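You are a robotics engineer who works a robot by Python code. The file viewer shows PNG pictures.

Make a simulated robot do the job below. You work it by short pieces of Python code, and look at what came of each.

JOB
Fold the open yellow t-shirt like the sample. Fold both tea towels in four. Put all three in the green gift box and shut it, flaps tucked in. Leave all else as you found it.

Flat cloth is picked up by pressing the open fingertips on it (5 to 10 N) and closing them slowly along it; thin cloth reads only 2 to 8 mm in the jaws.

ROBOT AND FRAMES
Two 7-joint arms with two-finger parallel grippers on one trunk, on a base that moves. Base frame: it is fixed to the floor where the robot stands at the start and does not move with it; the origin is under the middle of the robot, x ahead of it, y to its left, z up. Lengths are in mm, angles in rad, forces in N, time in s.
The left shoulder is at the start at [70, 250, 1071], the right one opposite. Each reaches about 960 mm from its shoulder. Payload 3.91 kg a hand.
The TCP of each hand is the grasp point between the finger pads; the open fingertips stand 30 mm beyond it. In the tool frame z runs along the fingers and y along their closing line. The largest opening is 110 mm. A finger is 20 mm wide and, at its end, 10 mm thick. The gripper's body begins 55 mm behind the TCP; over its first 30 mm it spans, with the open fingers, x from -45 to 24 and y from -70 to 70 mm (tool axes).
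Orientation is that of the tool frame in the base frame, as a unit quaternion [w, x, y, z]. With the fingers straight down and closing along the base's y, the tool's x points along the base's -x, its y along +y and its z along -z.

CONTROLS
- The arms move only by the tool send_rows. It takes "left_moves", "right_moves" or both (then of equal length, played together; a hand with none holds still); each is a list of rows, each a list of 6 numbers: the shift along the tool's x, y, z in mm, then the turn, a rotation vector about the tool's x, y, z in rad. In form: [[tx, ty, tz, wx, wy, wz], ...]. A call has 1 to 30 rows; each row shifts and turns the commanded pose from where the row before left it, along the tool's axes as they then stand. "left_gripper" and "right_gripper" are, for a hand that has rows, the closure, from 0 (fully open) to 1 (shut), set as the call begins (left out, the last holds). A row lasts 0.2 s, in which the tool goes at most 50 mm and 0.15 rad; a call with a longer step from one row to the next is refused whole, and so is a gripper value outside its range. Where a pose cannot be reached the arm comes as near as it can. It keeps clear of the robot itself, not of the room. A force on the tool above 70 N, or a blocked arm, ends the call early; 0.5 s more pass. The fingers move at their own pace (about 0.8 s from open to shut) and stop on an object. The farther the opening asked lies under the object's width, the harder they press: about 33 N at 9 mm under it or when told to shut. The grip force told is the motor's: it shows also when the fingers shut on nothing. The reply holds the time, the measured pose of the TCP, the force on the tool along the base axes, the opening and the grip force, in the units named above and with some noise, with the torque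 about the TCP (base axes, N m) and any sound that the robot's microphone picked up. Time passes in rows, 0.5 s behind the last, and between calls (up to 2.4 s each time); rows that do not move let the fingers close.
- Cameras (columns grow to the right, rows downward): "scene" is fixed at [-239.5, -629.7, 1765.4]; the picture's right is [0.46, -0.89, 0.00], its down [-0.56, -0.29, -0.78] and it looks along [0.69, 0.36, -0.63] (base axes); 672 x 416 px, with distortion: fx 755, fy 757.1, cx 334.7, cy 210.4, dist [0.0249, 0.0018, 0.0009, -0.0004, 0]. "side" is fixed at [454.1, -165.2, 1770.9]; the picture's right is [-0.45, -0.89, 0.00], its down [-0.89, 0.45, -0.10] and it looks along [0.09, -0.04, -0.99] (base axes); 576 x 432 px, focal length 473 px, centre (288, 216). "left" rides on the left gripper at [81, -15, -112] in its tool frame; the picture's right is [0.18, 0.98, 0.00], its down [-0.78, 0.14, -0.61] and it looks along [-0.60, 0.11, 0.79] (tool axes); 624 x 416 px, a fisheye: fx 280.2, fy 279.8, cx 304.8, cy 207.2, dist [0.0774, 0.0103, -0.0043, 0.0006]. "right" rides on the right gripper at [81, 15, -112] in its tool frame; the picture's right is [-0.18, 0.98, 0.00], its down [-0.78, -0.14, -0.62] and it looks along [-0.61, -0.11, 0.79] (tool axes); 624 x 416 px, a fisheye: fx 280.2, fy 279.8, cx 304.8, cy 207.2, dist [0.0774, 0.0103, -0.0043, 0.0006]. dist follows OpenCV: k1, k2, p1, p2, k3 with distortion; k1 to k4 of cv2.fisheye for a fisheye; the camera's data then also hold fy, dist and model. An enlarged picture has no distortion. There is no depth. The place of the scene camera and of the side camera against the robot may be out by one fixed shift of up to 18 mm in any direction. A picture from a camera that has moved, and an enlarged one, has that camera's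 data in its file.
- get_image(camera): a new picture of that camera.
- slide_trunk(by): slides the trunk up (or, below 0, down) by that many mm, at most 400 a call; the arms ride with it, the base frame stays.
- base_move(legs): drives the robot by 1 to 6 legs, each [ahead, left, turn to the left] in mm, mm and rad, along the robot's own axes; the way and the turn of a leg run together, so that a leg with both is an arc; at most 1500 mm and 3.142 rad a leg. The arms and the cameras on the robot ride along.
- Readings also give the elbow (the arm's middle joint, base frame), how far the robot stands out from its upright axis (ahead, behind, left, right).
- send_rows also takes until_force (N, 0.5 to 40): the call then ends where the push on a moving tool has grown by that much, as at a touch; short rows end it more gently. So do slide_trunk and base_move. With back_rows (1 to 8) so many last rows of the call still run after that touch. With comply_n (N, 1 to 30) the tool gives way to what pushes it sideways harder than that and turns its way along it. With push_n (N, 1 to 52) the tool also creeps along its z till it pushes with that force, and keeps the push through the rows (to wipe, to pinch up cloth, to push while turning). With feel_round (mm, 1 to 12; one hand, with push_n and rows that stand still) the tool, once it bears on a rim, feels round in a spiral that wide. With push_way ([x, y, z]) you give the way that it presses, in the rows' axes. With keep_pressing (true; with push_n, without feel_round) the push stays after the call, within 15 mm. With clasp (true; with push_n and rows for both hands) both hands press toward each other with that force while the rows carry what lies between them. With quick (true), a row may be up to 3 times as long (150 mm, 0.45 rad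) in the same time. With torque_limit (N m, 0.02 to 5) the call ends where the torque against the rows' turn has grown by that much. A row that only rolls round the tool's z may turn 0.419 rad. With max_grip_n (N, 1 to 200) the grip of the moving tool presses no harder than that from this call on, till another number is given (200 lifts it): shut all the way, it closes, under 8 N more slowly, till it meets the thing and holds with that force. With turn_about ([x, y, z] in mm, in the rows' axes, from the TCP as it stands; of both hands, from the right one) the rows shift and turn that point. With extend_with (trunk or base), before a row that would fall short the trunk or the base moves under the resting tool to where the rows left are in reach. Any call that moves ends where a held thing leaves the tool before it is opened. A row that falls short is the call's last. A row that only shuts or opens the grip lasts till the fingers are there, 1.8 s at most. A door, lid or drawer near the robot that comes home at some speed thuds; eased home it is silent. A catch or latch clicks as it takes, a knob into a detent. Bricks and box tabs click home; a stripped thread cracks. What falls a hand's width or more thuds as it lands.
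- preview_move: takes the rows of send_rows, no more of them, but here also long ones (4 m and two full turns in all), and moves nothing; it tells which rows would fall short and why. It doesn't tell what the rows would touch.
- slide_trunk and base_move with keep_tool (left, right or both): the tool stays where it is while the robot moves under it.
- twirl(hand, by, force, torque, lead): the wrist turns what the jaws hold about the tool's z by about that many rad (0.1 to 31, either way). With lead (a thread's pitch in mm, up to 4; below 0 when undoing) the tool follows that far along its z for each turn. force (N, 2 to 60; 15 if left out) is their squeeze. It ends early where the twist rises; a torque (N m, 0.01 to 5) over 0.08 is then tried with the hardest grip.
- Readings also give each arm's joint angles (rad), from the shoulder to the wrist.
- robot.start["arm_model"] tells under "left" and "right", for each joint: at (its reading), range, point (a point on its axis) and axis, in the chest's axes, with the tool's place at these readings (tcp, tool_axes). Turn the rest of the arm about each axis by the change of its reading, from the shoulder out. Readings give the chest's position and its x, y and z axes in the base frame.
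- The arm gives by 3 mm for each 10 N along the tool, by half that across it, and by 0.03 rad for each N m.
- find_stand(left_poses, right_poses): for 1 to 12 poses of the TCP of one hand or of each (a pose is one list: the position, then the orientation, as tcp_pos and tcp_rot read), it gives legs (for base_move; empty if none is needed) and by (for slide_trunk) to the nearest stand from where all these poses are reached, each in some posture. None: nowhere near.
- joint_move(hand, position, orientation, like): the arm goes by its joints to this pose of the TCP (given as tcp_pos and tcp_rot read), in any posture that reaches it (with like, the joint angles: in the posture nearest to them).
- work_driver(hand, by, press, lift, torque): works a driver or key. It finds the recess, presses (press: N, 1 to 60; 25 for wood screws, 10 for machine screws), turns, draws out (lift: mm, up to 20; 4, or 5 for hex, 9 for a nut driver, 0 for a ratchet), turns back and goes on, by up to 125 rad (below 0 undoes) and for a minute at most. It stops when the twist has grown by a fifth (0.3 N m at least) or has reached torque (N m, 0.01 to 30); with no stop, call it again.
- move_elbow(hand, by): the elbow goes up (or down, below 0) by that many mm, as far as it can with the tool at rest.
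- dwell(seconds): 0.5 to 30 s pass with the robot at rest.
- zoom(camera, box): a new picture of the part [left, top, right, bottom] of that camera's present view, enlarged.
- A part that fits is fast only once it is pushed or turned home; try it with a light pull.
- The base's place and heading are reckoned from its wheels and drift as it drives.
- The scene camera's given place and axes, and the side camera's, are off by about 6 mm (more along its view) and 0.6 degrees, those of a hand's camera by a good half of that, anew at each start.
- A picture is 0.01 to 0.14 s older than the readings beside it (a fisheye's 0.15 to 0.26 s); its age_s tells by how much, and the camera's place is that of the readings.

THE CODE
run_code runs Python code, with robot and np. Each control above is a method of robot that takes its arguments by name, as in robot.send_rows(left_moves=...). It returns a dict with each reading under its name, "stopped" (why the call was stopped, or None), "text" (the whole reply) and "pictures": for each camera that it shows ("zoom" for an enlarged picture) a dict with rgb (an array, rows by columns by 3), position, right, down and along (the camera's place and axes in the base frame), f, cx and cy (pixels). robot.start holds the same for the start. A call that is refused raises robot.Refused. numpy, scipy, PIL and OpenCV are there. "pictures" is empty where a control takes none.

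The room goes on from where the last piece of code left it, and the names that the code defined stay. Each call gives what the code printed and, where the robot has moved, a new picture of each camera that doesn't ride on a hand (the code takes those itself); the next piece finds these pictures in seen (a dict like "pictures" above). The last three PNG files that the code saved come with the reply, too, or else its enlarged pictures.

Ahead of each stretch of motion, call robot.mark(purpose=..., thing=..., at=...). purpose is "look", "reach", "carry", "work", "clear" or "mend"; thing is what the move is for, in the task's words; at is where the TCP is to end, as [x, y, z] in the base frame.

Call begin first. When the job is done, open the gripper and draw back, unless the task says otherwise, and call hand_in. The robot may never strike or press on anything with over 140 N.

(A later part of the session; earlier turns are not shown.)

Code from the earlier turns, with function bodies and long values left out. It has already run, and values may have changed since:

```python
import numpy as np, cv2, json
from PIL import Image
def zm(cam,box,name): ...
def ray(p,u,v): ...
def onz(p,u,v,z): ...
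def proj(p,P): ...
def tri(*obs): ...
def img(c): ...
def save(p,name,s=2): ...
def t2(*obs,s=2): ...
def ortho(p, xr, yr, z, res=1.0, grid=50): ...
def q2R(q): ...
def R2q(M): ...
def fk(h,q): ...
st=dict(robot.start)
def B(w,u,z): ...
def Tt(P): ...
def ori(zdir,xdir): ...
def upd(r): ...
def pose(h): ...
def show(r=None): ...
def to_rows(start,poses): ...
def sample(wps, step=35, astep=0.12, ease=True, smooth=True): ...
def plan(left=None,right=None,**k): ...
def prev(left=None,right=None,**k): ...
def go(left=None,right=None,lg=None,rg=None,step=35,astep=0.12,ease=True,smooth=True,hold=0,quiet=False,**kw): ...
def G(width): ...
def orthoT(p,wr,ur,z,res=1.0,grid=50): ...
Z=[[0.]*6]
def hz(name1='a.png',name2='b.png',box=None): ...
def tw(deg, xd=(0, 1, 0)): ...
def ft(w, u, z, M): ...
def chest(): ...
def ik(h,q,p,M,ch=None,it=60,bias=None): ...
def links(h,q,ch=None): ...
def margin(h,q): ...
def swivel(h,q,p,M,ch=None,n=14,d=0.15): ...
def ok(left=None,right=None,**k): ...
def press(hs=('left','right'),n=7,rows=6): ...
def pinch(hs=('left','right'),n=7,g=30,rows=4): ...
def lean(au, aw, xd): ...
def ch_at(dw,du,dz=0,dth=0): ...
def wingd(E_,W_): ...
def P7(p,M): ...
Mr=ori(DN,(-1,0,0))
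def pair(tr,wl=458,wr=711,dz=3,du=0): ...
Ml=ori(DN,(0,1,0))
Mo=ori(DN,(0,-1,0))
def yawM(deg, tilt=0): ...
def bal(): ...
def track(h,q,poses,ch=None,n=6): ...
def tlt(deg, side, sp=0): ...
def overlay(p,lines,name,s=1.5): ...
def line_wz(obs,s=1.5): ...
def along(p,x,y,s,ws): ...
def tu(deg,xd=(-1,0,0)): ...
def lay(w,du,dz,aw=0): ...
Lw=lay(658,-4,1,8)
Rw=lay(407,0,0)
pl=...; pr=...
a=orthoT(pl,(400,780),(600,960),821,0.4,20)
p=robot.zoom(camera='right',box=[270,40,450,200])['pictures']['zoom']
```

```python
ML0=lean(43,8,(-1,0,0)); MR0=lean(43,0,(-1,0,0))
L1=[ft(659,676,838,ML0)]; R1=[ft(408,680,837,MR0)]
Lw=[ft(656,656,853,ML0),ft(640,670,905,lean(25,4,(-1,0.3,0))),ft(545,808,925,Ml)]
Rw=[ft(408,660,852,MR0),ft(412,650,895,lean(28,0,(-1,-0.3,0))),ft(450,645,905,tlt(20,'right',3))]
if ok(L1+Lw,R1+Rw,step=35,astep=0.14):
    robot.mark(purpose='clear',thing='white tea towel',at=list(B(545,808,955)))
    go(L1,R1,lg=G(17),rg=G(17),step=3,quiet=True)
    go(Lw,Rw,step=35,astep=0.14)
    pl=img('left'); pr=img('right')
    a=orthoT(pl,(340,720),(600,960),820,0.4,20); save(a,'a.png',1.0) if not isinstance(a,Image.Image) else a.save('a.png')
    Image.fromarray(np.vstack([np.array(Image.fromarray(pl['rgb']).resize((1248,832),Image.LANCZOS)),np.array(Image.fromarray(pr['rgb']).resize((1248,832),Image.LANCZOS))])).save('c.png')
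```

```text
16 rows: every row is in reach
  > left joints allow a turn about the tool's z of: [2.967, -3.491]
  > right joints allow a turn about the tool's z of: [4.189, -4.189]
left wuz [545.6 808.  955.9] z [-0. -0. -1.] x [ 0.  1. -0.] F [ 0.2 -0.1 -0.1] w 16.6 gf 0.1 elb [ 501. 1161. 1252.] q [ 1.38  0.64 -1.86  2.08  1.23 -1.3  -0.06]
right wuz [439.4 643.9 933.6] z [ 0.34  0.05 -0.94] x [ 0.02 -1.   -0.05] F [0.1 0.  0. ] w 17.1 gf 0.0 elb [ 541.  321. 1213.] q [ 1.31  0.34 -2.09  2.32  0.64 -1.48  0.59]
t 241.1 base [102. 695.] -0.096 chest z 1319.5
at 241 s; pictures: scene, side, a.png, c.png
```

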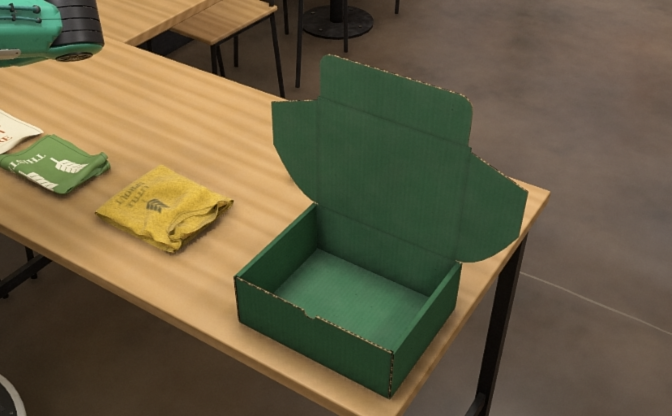

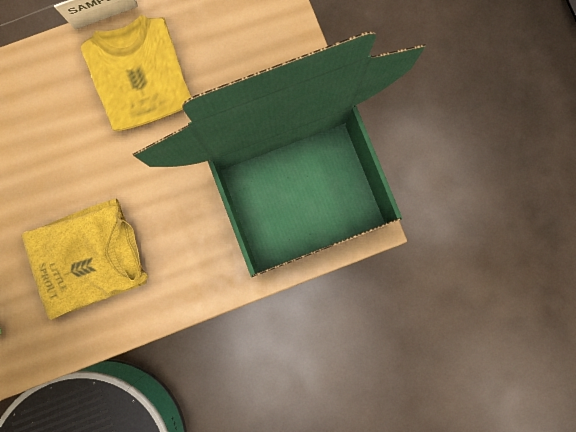

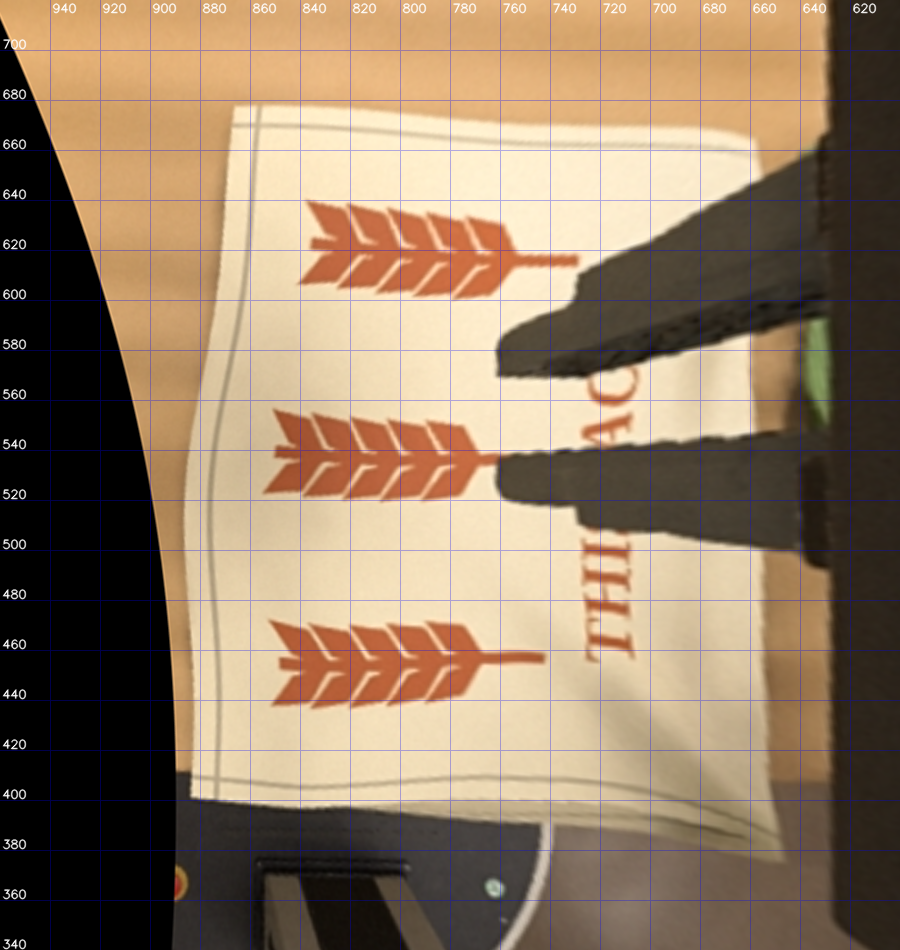

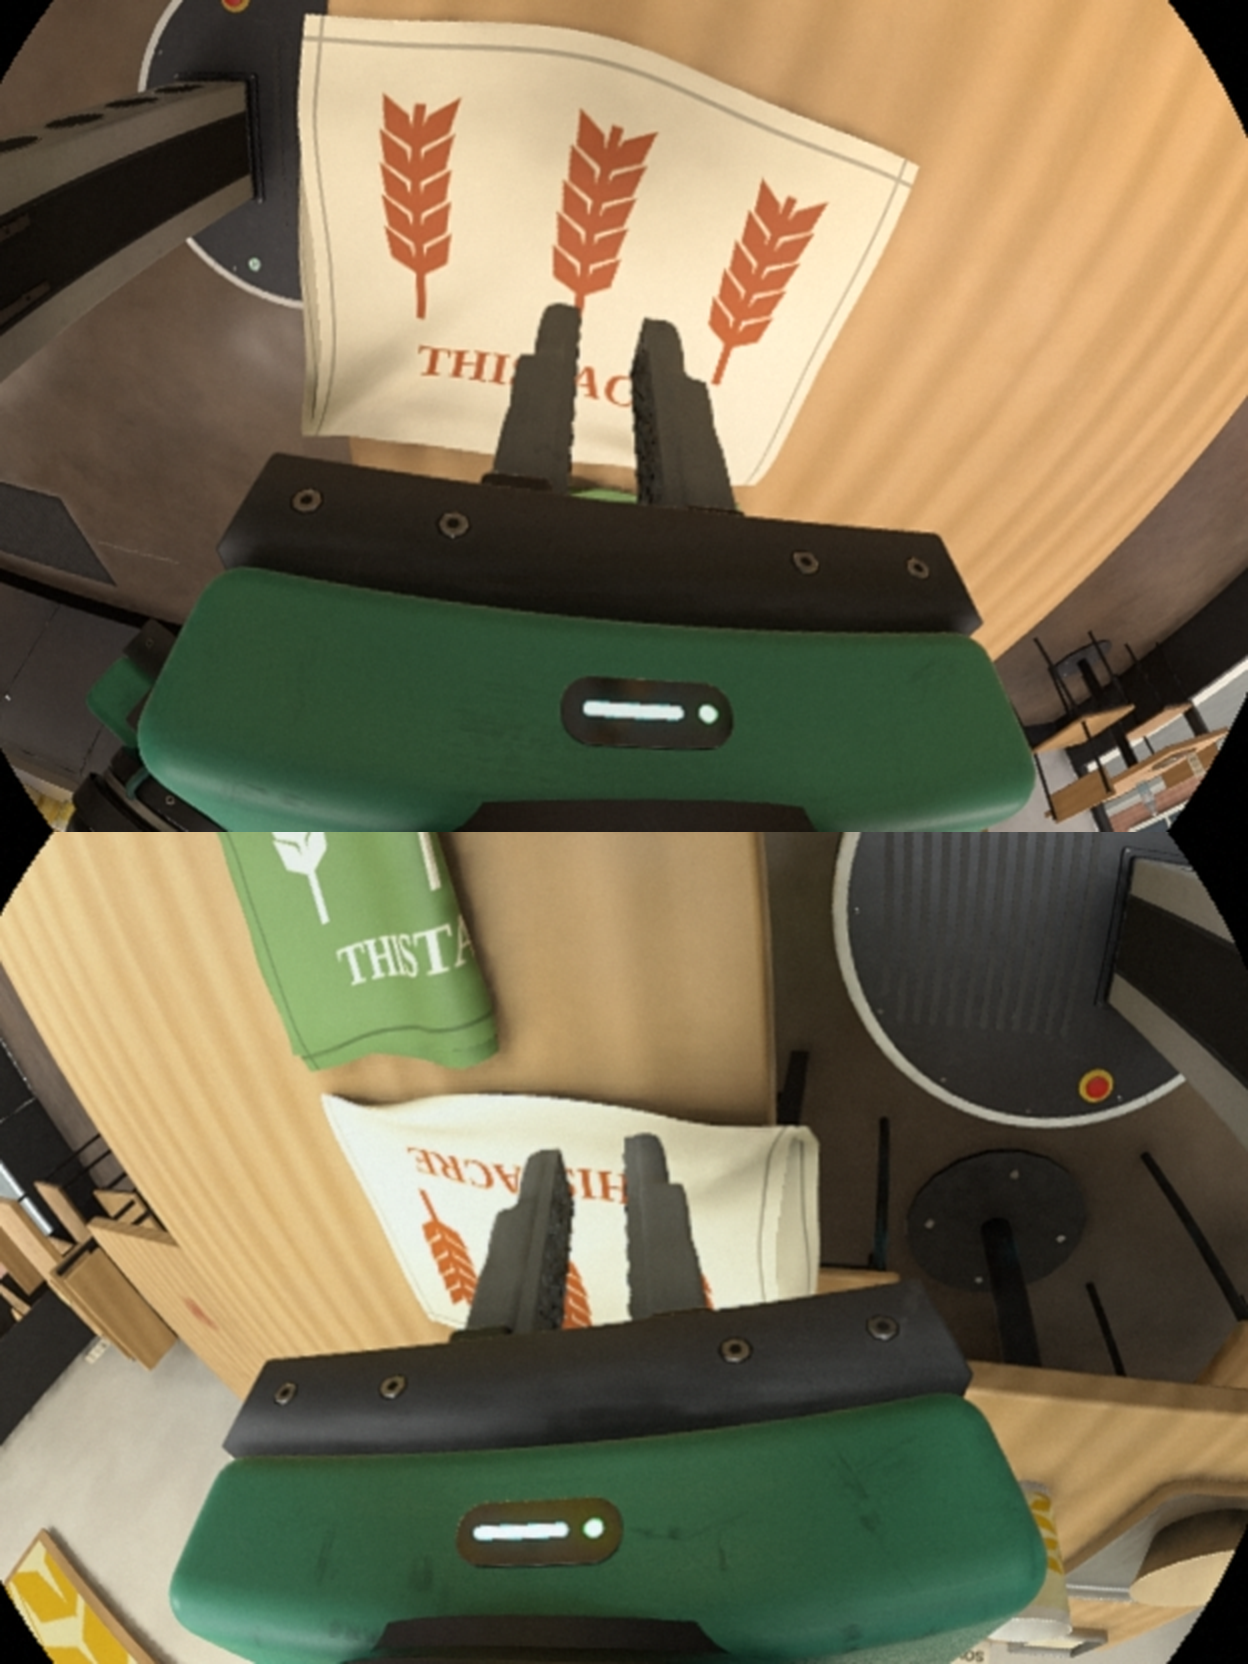

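```python
for nm,x,y,z in(('disc near',1010,1150-832,15),('disc left',908,1220-832,15),('disc right',1086,1215-832,15),('leg1',884,1118-832,0),('leg2',1145,1155-832,0),('leg3',1092,1286-832,0),('tableleg',798,1053-832,0),('base edge',1040,1127-832,250),('nb table corner',960,1362-832,750),('nb table edge',1248,1388-832,750)):
    print(nm,Tt(onz(pr,(x+.5)/2-.5,(y+.5)/2-.5,z)).round())
p=robot.zoom(camera='right',box=[440,220,624,416])['pictures']['zoom']; save(p,'a.png',1.3)
```

```text
disc near [  26. 1157.   15.]
disc left [ 203. 1354.   15.]
disc right [-181. 1294.   15.]
leg1 [ 284. 1117.    0.]
leg2 [-265. 1143.    0.]
leg3 [-282. 1507.    0.]
tableleg [456. 987.   0.]
base edge [ 74. 974. 250.]
nb table corner [273. 906. 750.]
nb table edge [ 23. 905. 750.]
at 241 s; pictures: a.png
```

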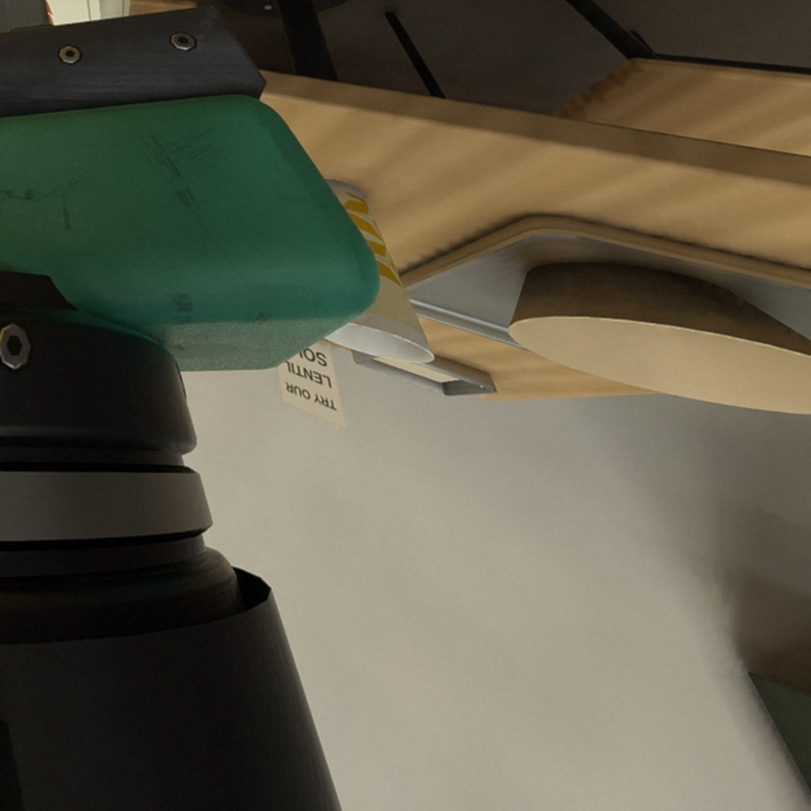

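```python
pr0=pr; z0=p
robot.mark(purpose='mend',thing='white tea towel, top layer corner',at=list(B(438,870,850)))
r=upd(robot.base_move(legs=[[-102,35,0]])); show(r)
pl=img('left'); pr=img('right')
z1=robot.zoom(camera='right',box=[380,220,564,416])['pictures']['zoom']; save(z1,'b.png',1.3)
a=orthoT(pl,(340,720),(600,960),820,0.4,20); save(a,'a.png',1.0) if not isinstance(a,Image.Image) else a.save('a.png')
Image.fromarray(np.vstack([np.array(Image.fromarray(pl['rgb']).resize((1248,832),Image.LANCZOS)),np.array(Image.fromarray(pr['rgb']).resize((1248,832),Image.LANCZOS))])).save('c.png')
```

```text
left wuz [445.1 842.8 955.2] z [-0. -0. -1.] x [-0.  1. -0.] F [ 0.3  0.1 -0.1] w 16.6 gf 0.2 elb [ 398. 1196. 1252.] q [ 1.38  0.64 -1.86  2.08  1.23 -1.3  -0.06]
right wuz [339.6 678.1 933.3] z [ 0.34  0.05 -0.94] x [ 0.02 -1.   -0.05] F [-0.2 -0.1 -0.1] w 17.1 gf 0.1 elb [ 442.  355. 1214.] q [ 1.32  0.34 -2.09  2.32  0.64 -1.47  0.59]
t 242.9 base [ -4. 719.] -0.098 chest z 1319.5
at 243 s; pictures: scene, side, b.png, a.png, c.png
```

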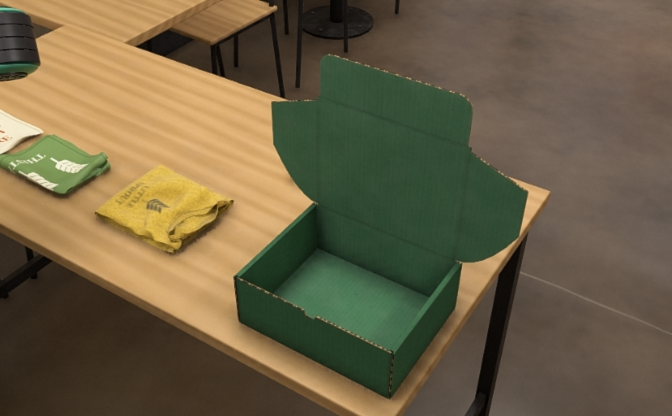

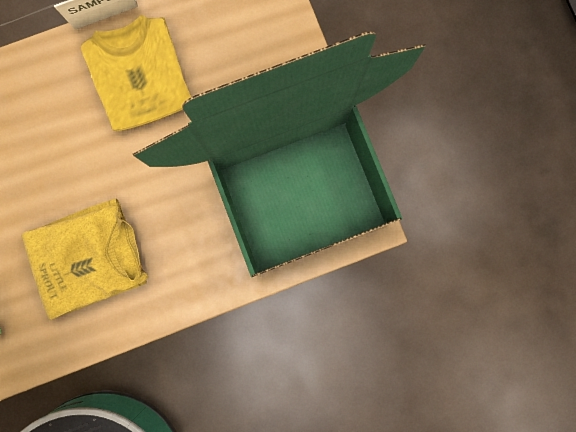

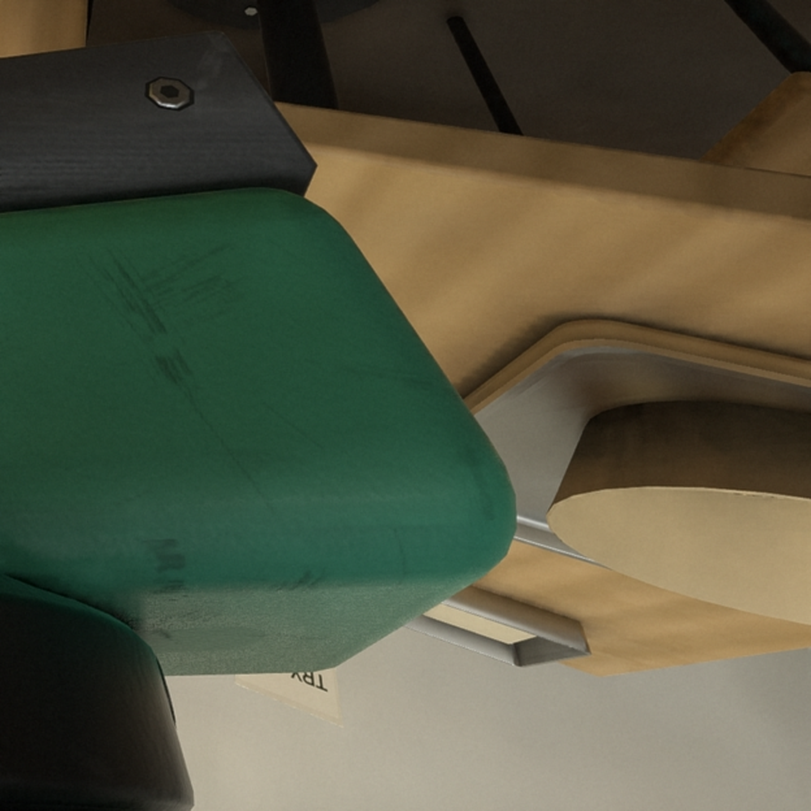

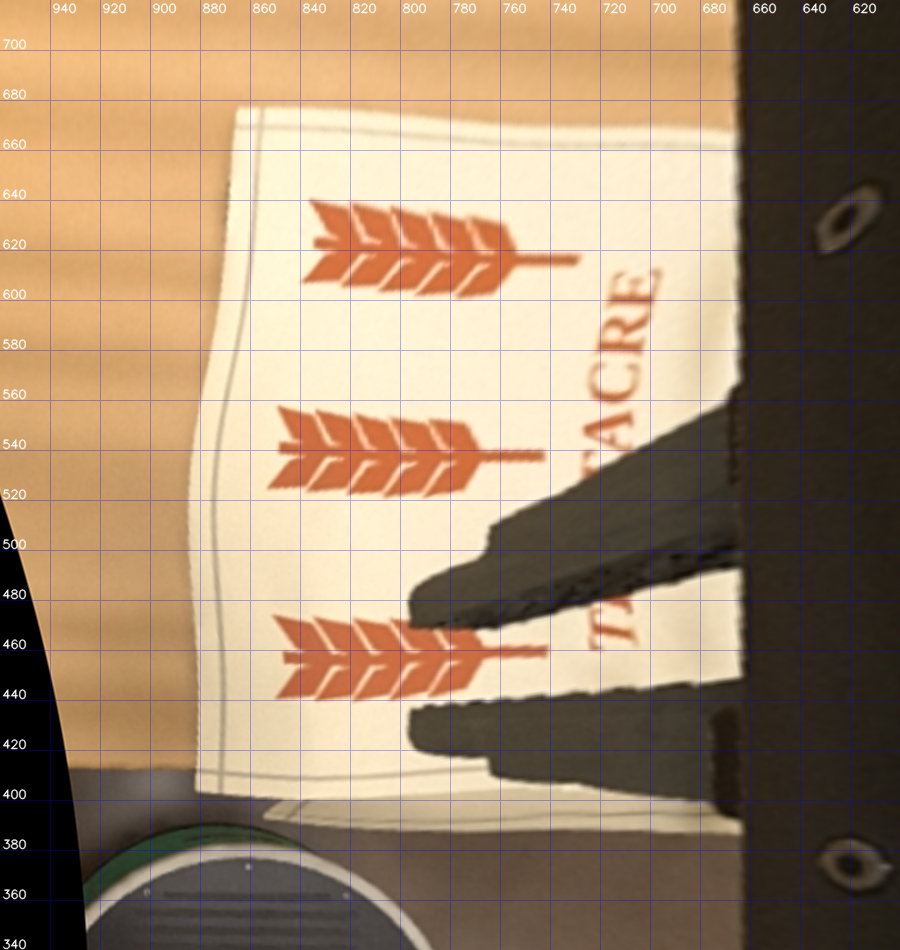

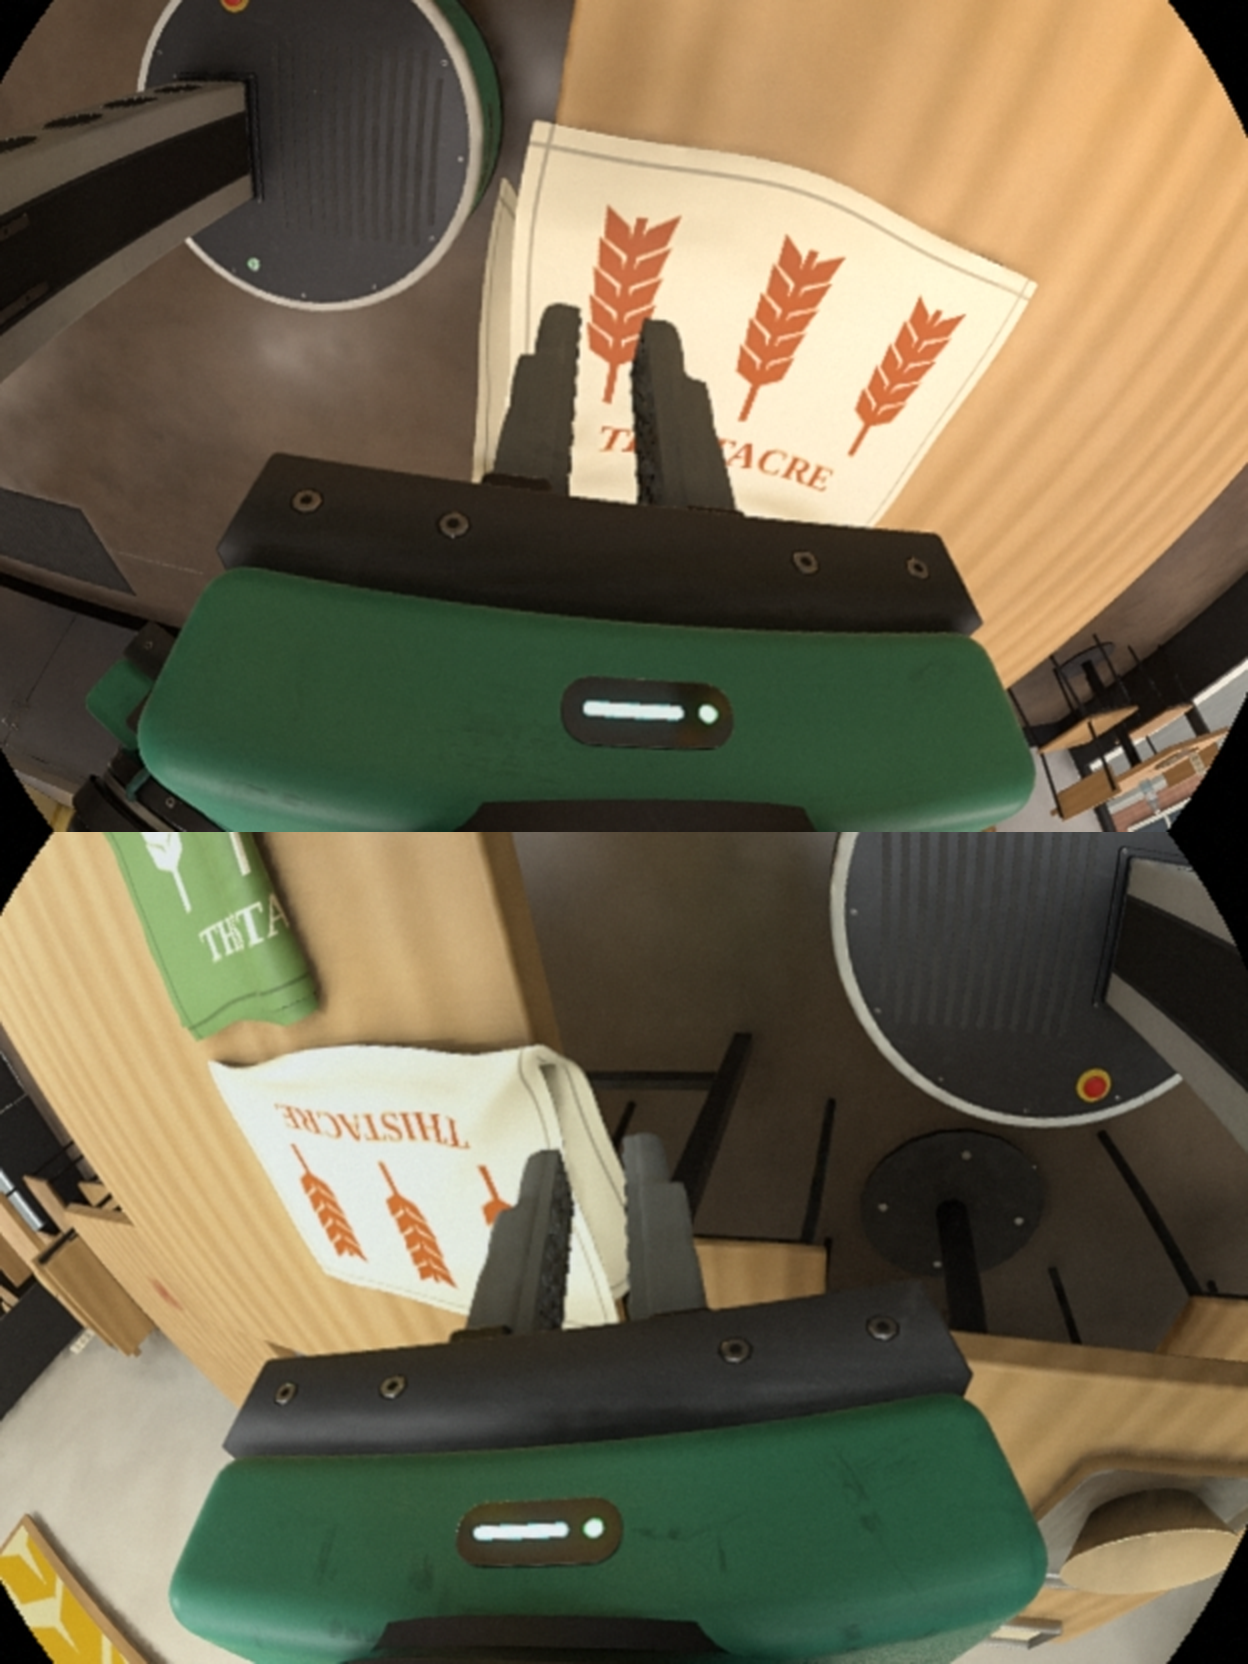

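```python
for nm,a,b in(('tray corner',(535,229),(585,339)),('sign top',(345,428),(343,726)),('bowl left',(510,332),(547,515)),('nb far corner',(495,400),(600,676))):
    X,e=t2((z0,*a),(z1,*b),s=1.3); print(nm,Tt(X).round(),e)
for z in(740,760):
    c=Tt(onz(z0,362/1.3,190/1.3,z)); print('cup base right side',c.round())
    o,d=ray(z0,435/1.3,358/1.3); o=Tt(o); d=Tt(d); print('cup top right',(o+d*(c[1]+20-o[1])/d[1]).round())
    print('edge',Tt(onz(z1,500/1.3,175/1.3,z)).round())
X,e=t2((pl,505,180),(pr,628,1290-832)); print('B corner',Tt(X).round(),e)
print('T corner',Tt(onz(pl,534/2,121/2,819)).round())
o,d=ray(pl,505/2,180/2); o=Tt(o); d=Tt(d); print([(o+d*(z-o[2])/d[2]).round() for z in(810,800,790)])
```

```text
tray corner [  -8. 1085.  748.] [2.2, 2.2]
sign top [ -34. 1694.  880.] [1.6, 1.6]
bowl left [  -5. 1175.  818.] [2.2, 2.2]
nb far corner [-273. 1702.  760.] [1.7, 1.7]
cup base right side [ 117. 1106.  740.]
cup top right [  93. 1126.  878.]
edge [ 77. 952. 740.]
cup base right side [ 136. 1068.  760.]
cup top right [ 112. 1088.  889.]
edge [ 92. 927. 760.]
B corner [398. 846. 804.] [6.8, 6.8]
T corner [404. 881. 819.]
[array([393., 851., 810.]), array([392., 848., 800.]), array([390., 845., 790.])]
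at 243 s; pictures: none, as the robot has not moved
```

```python
Lw=[ft(667,845,885,Mr)]; Rw=[ft(426,872,885,Mr)]
if ok(Lw,Rw,step=35,astep=0.14):
    go(Lw,Rw,lg=G(26),rg=G(24),step=35,astep=0.14)
    pl=img('left'); pr=img('right')
    a=orthoT(pl,(560,720),(740,920),820,0.2,10); save(a,'a.png',1.0) if not isinstance(a,Image.Image) else a.save('a.png')
    a=orthoT(pr,(340,500),(740,920),819,0.2,10); save(a,'b.png',1.0) if not isinstance(a,Image.Image) else a.save('b.png')
```

```text
13 rows: every row is in reach
  > left joints allow a turn about the tool's z of: [3.84, -2.094]
  > right joints allow a turn about the tool's z of: [1.745, -4.712]
left wuz [666.6 845.2 915.8] z [ 0.  0. -1.] x [-1. -0.  0.] F [ 0.  -0.1  0. ] w 25.6 gf 0.1 elb [ 430. 1116. 1208.] q [ 1.27  0.42 -1.64  1.3   1.35 -1.31  0.92]
right wuz [426.  872.4 916. ] z [-0.  0. -1.] x [-1.  0.  0.] F [-0.3 -0.6 -0.4] w 24.1 gf 0.0 elb [ 407.  500. 1100.] q [ 0.98 -0.02 -1.53  1.58  0.98 -1.62  1.58]
t 246.7 base [ -4. 719.] -0.098 chest z 1320.0
at 247 s; pictures: scene, side, a.png, b.png
```

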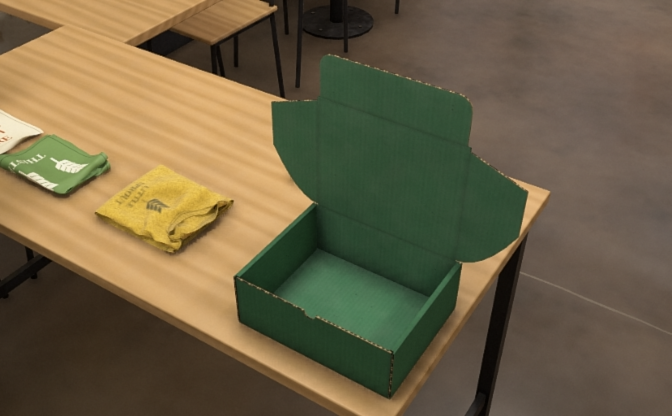

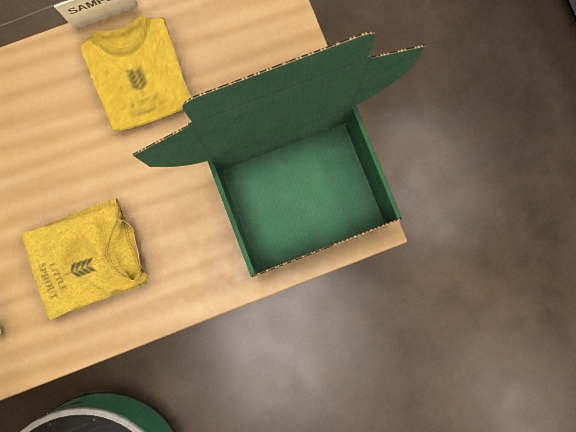

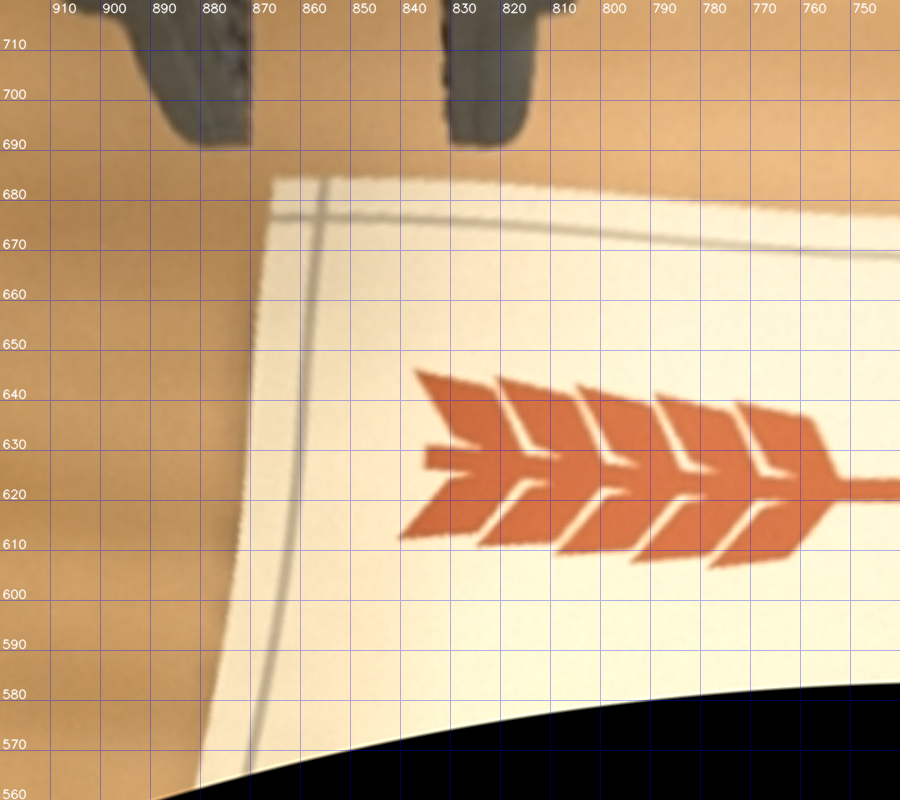

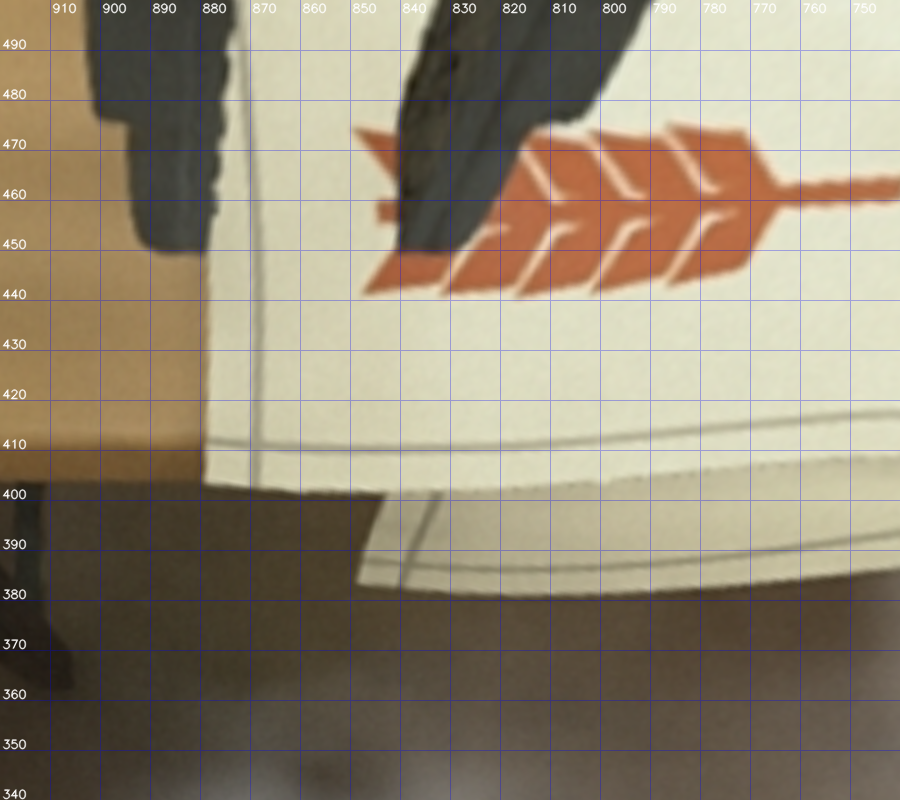

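```python
Lw=[((672,845,853),Mr)]; Rw=[((425,865,850),Mr)]
go(Lw,Rw,step=25,quiet=True)
r=upd(robot.send_rows(left_moves=Z*4,right_moves=Z*4,push_n=7)); print(st['left_force'],st['right_force'])
pinch(n=7,g=20,rows=5)
hz()
```

```text
[-1.4, 0.7, 9.4] [0.4, -1.1, 7.7]
  > left_mean force: [0.38, 1.04, 6.87]
  > right_mean force: [-0.69, -1.55, 7.02]
  > left joints allow a turn about the tool's z of: [3.84, -2.269]
  > right joints allow a turn about the tool's z of: [1.92, -4.712]
left wuz [672.5 843.9 849.4] z [ 0. -0. -1.] x [-1.  0. -0.] F [0.3 1.2 6.9] w 1.8 gf 20.2 elb [ 427. 1092. 1173.] q [ 1.18  0.35 -1.66  1.14  1.32 -1.22  0.85]
right wuz [424.7 864.  848.7] z [ 0.01 -0.   -1.  ] x [-1.   -0.   -0.01] F [-0.7 -1.5  7.1] w 0.0 gf 0.7 elb [ 391.  496. 1076.] q [ 0.92 -0.01 -1.6   1.5   0.91 -1.51  1.53]
t 254.8 base [ -4. 719.] -0.098 chest z 1318.8
at 255 s; pictures: scene, side, a.png, b.png
```

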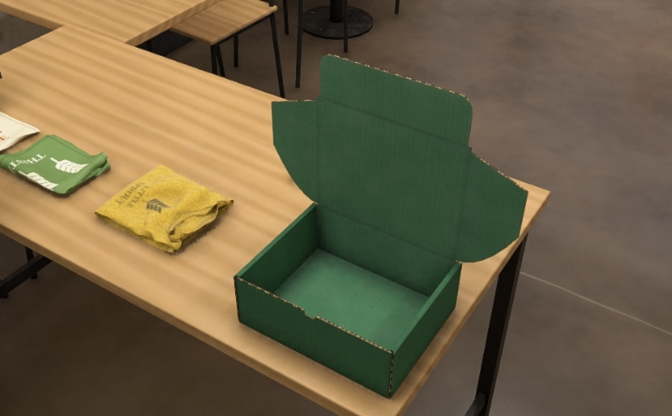

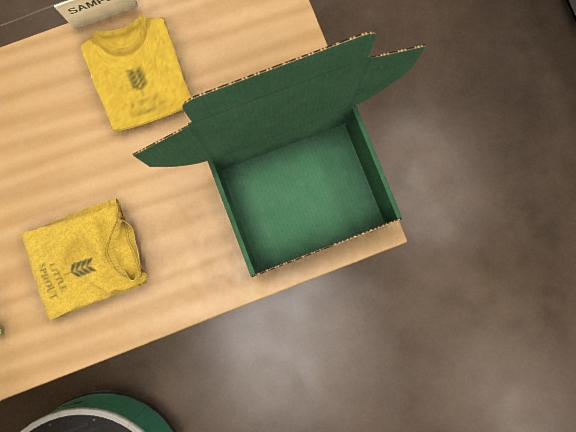

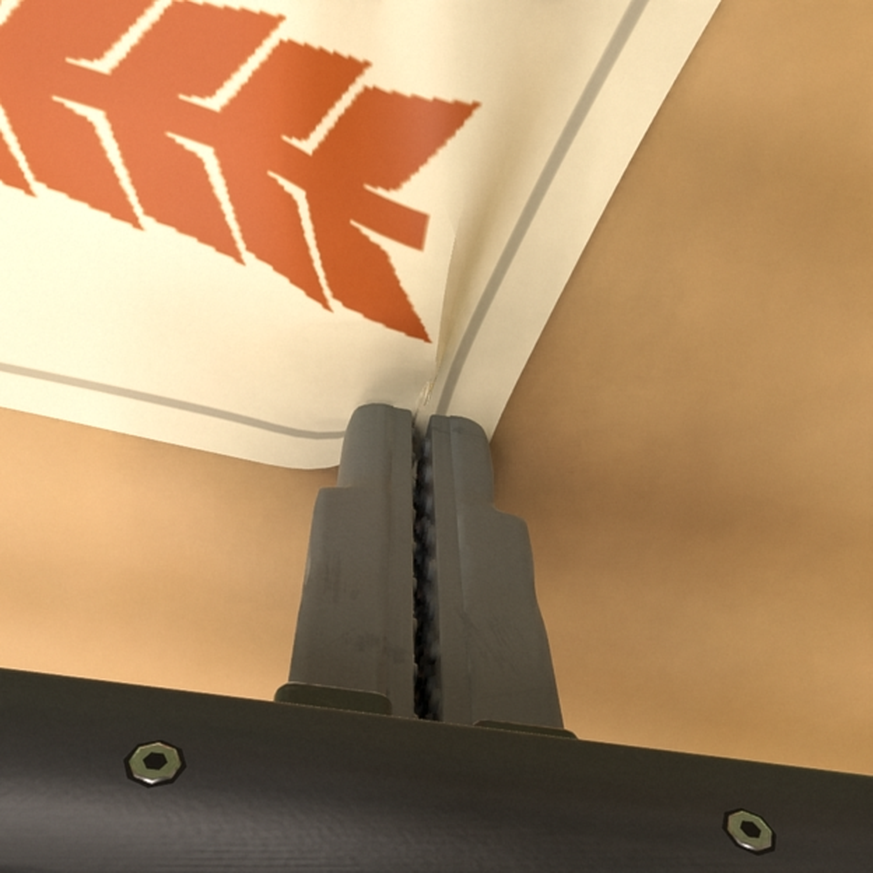

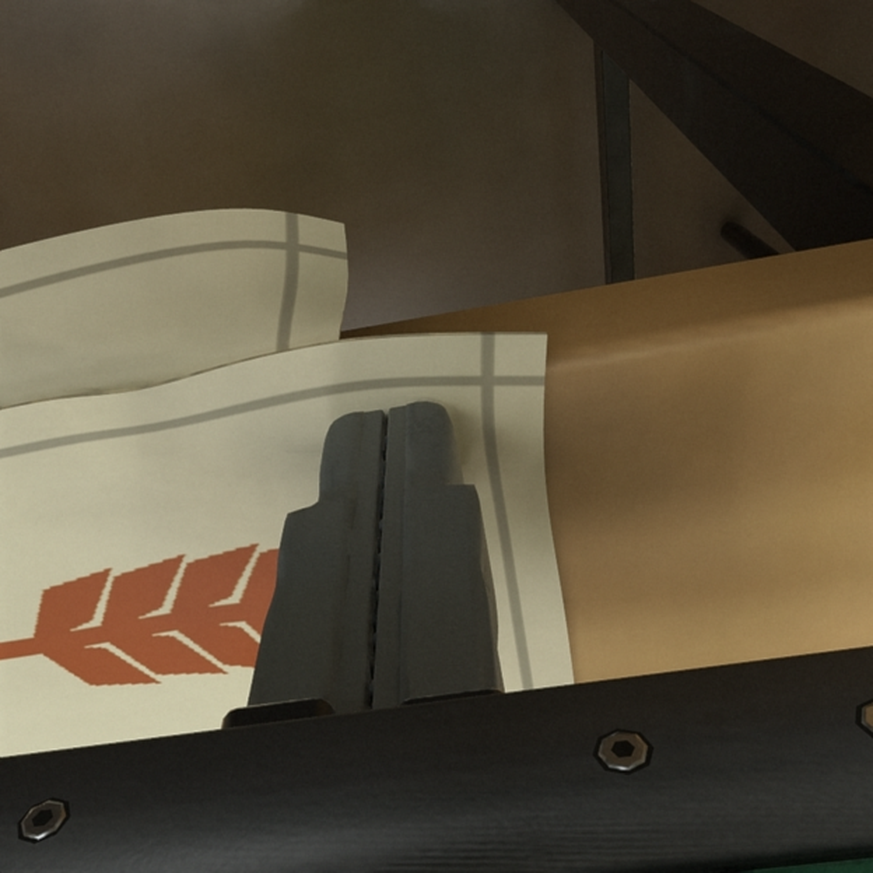

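```python
pr=img('right'); a=orthoT(pr,(340,500),(740,920),819,0.2,10); save(a,'a.png',1.0) if not isinstance(a,Image.Image) else a.save('a.png')
Lw=[((668,844,862),Mr),((660,846,864),Mr),((657,846,862),Mr)]
Rw=[((428,866,866),Mr),((436,872,870),ori((0,0,-1),(-1,-1,0))),((441,876,858),Mo)]
if ok(Lw,Rw,step=25,astep=0.145):
    go(Lw[:1],Rw[:1],step=10,quiet=True)
    go(Lw[1:],Rw[1:],rg=G(32),step=25,astep=0.145)
    pr=img('right'); a=orthoT(pr,(360,520),(780,960),819,0.2,10); save(a,'b.png',1.0) if not isinstance(a,Image.Image) else a.save('b.png')
    p=robot.zoom(camera='right',box=[190,70,430,270])['pictures']['zoom']; save(p,'c.png',1.3)
```

```text
13 rows: every row is in reach
  > left joints allow a turn about the tool's z of: [3.84, -2.094]
  > right joints allow a turn about the tool's z of: [3.491, -2.967]
left wuz [656.6 845.6 862.6] z [ 0.01 -0.   -1.  ] x [-1.   -0.   -0.01] F [0.4 0.  0. ] w 1.8 gf 20.8 elb [ 423. 1110. 1180.] q [ 1.19  0.4  -1.66  1.25  1.3  -1.24  0.92]
right wuz [441.1 875.5 858. ] z [-0.  0. -1.] x [ 0. -1. -0.] F [-0.5  0.3 -0.2] w 31.9 gf 0.1 elb [ 429.  514. 1139.] q [ 1.11 -0.06 -1.78  1.44  1.13 -1.35  0.02]
t 258.6 base [ -4. 719.] -0.098 chest z 1319.5
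at 259 s; pictures: scene, side, a.png, b.png, c.png
```

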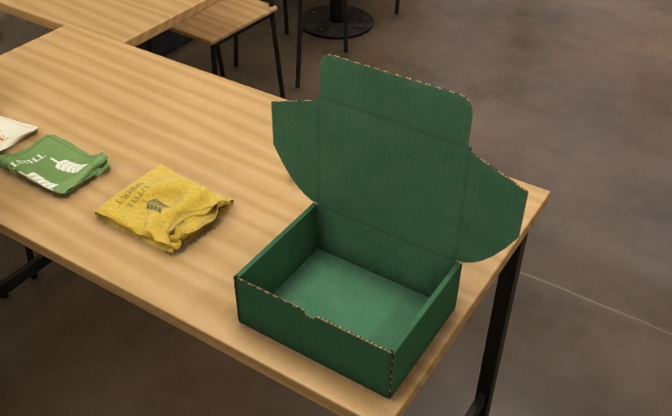

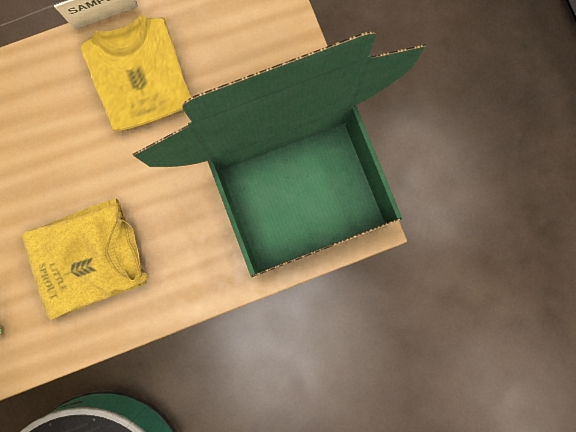

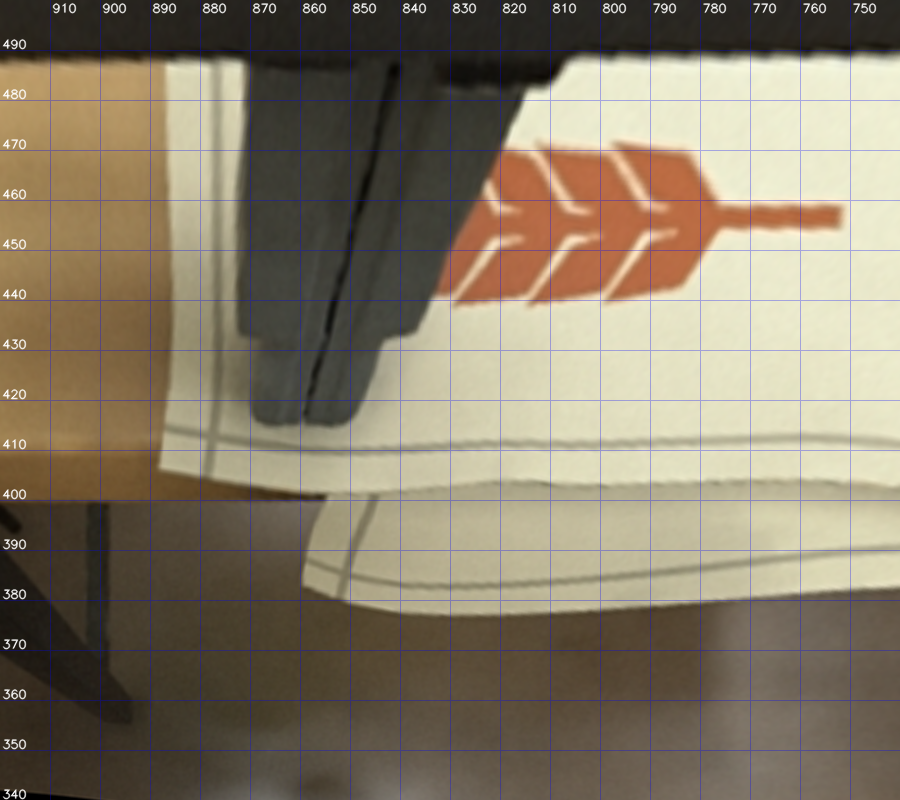

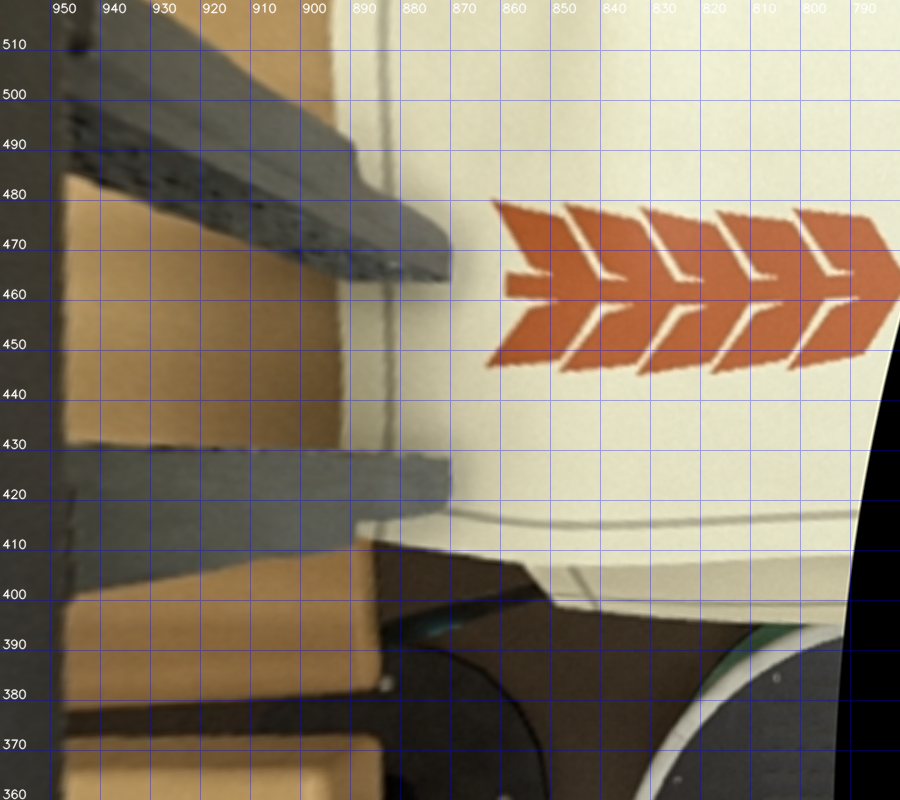

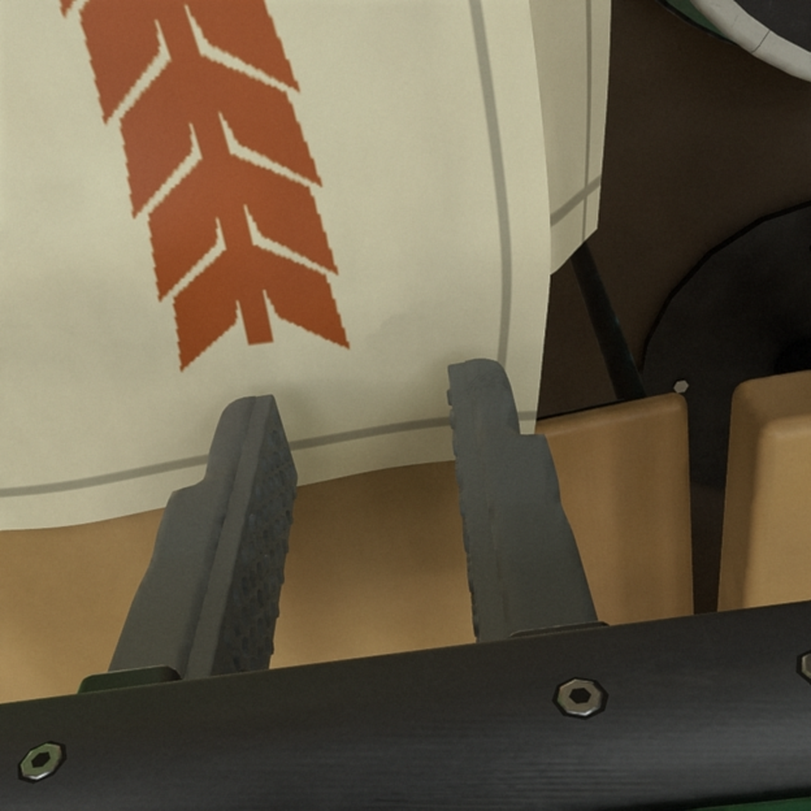

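```python
go(None,[((443,878,850),Mo)],step=10,quiet=True)
r=upd(robot.send_rows(right_moves=Z*3,push_n=7)); print(st['right_force']); bal()
pinch(hs=('right',),n=7,g=20,rows=5)
hz()
```

```text
[0.1, -1.0, 7.3]
left tool torque [0.005 0.05  0.01 ] tool force [-0.4 -0.1  0. ] y is [-0.  1. -0.]
right tool torque [-0.033  0.074 -0.04 ] tool force [ 1.  -0.2 -7.3] y is [-1.    0.01  0.  ]
  > left_mean force: [0.32, 0.02, -0.04]
  > right_mean force: [-1.5, -0.05, 7.11]
  > right joints allow a turn about the tool's z of: [3.491, -3.142]
left wuz [656.1 846.3 862.5] z [ 0.01 -0.   -1.  ] x [-1.   -0.   -0.01] F [0.3 0.  0.1] w 1.8 gf 20.7 elb [ 423. 1109. 1180.] q [ 1.19  0.4  -1.66  1.25  1.3  -1.24  0.92]
right wuz [442.5 878.3 847.9] z [-0.  0. -1.] x [-0.01 -1.   -0.  ] F [-1.8 -0.2  7.2] w 0.0 gf 20.9 elb [ 425.  519. 1133.] q [ 1.09 -0.07 -1.78  1.41  1.12 -1.34  0.01]
t 262.8 base [ -4. 719.] -0.098 chest z 1319.6
at 263 s; pictures: scene, side, a.png, b.png
```

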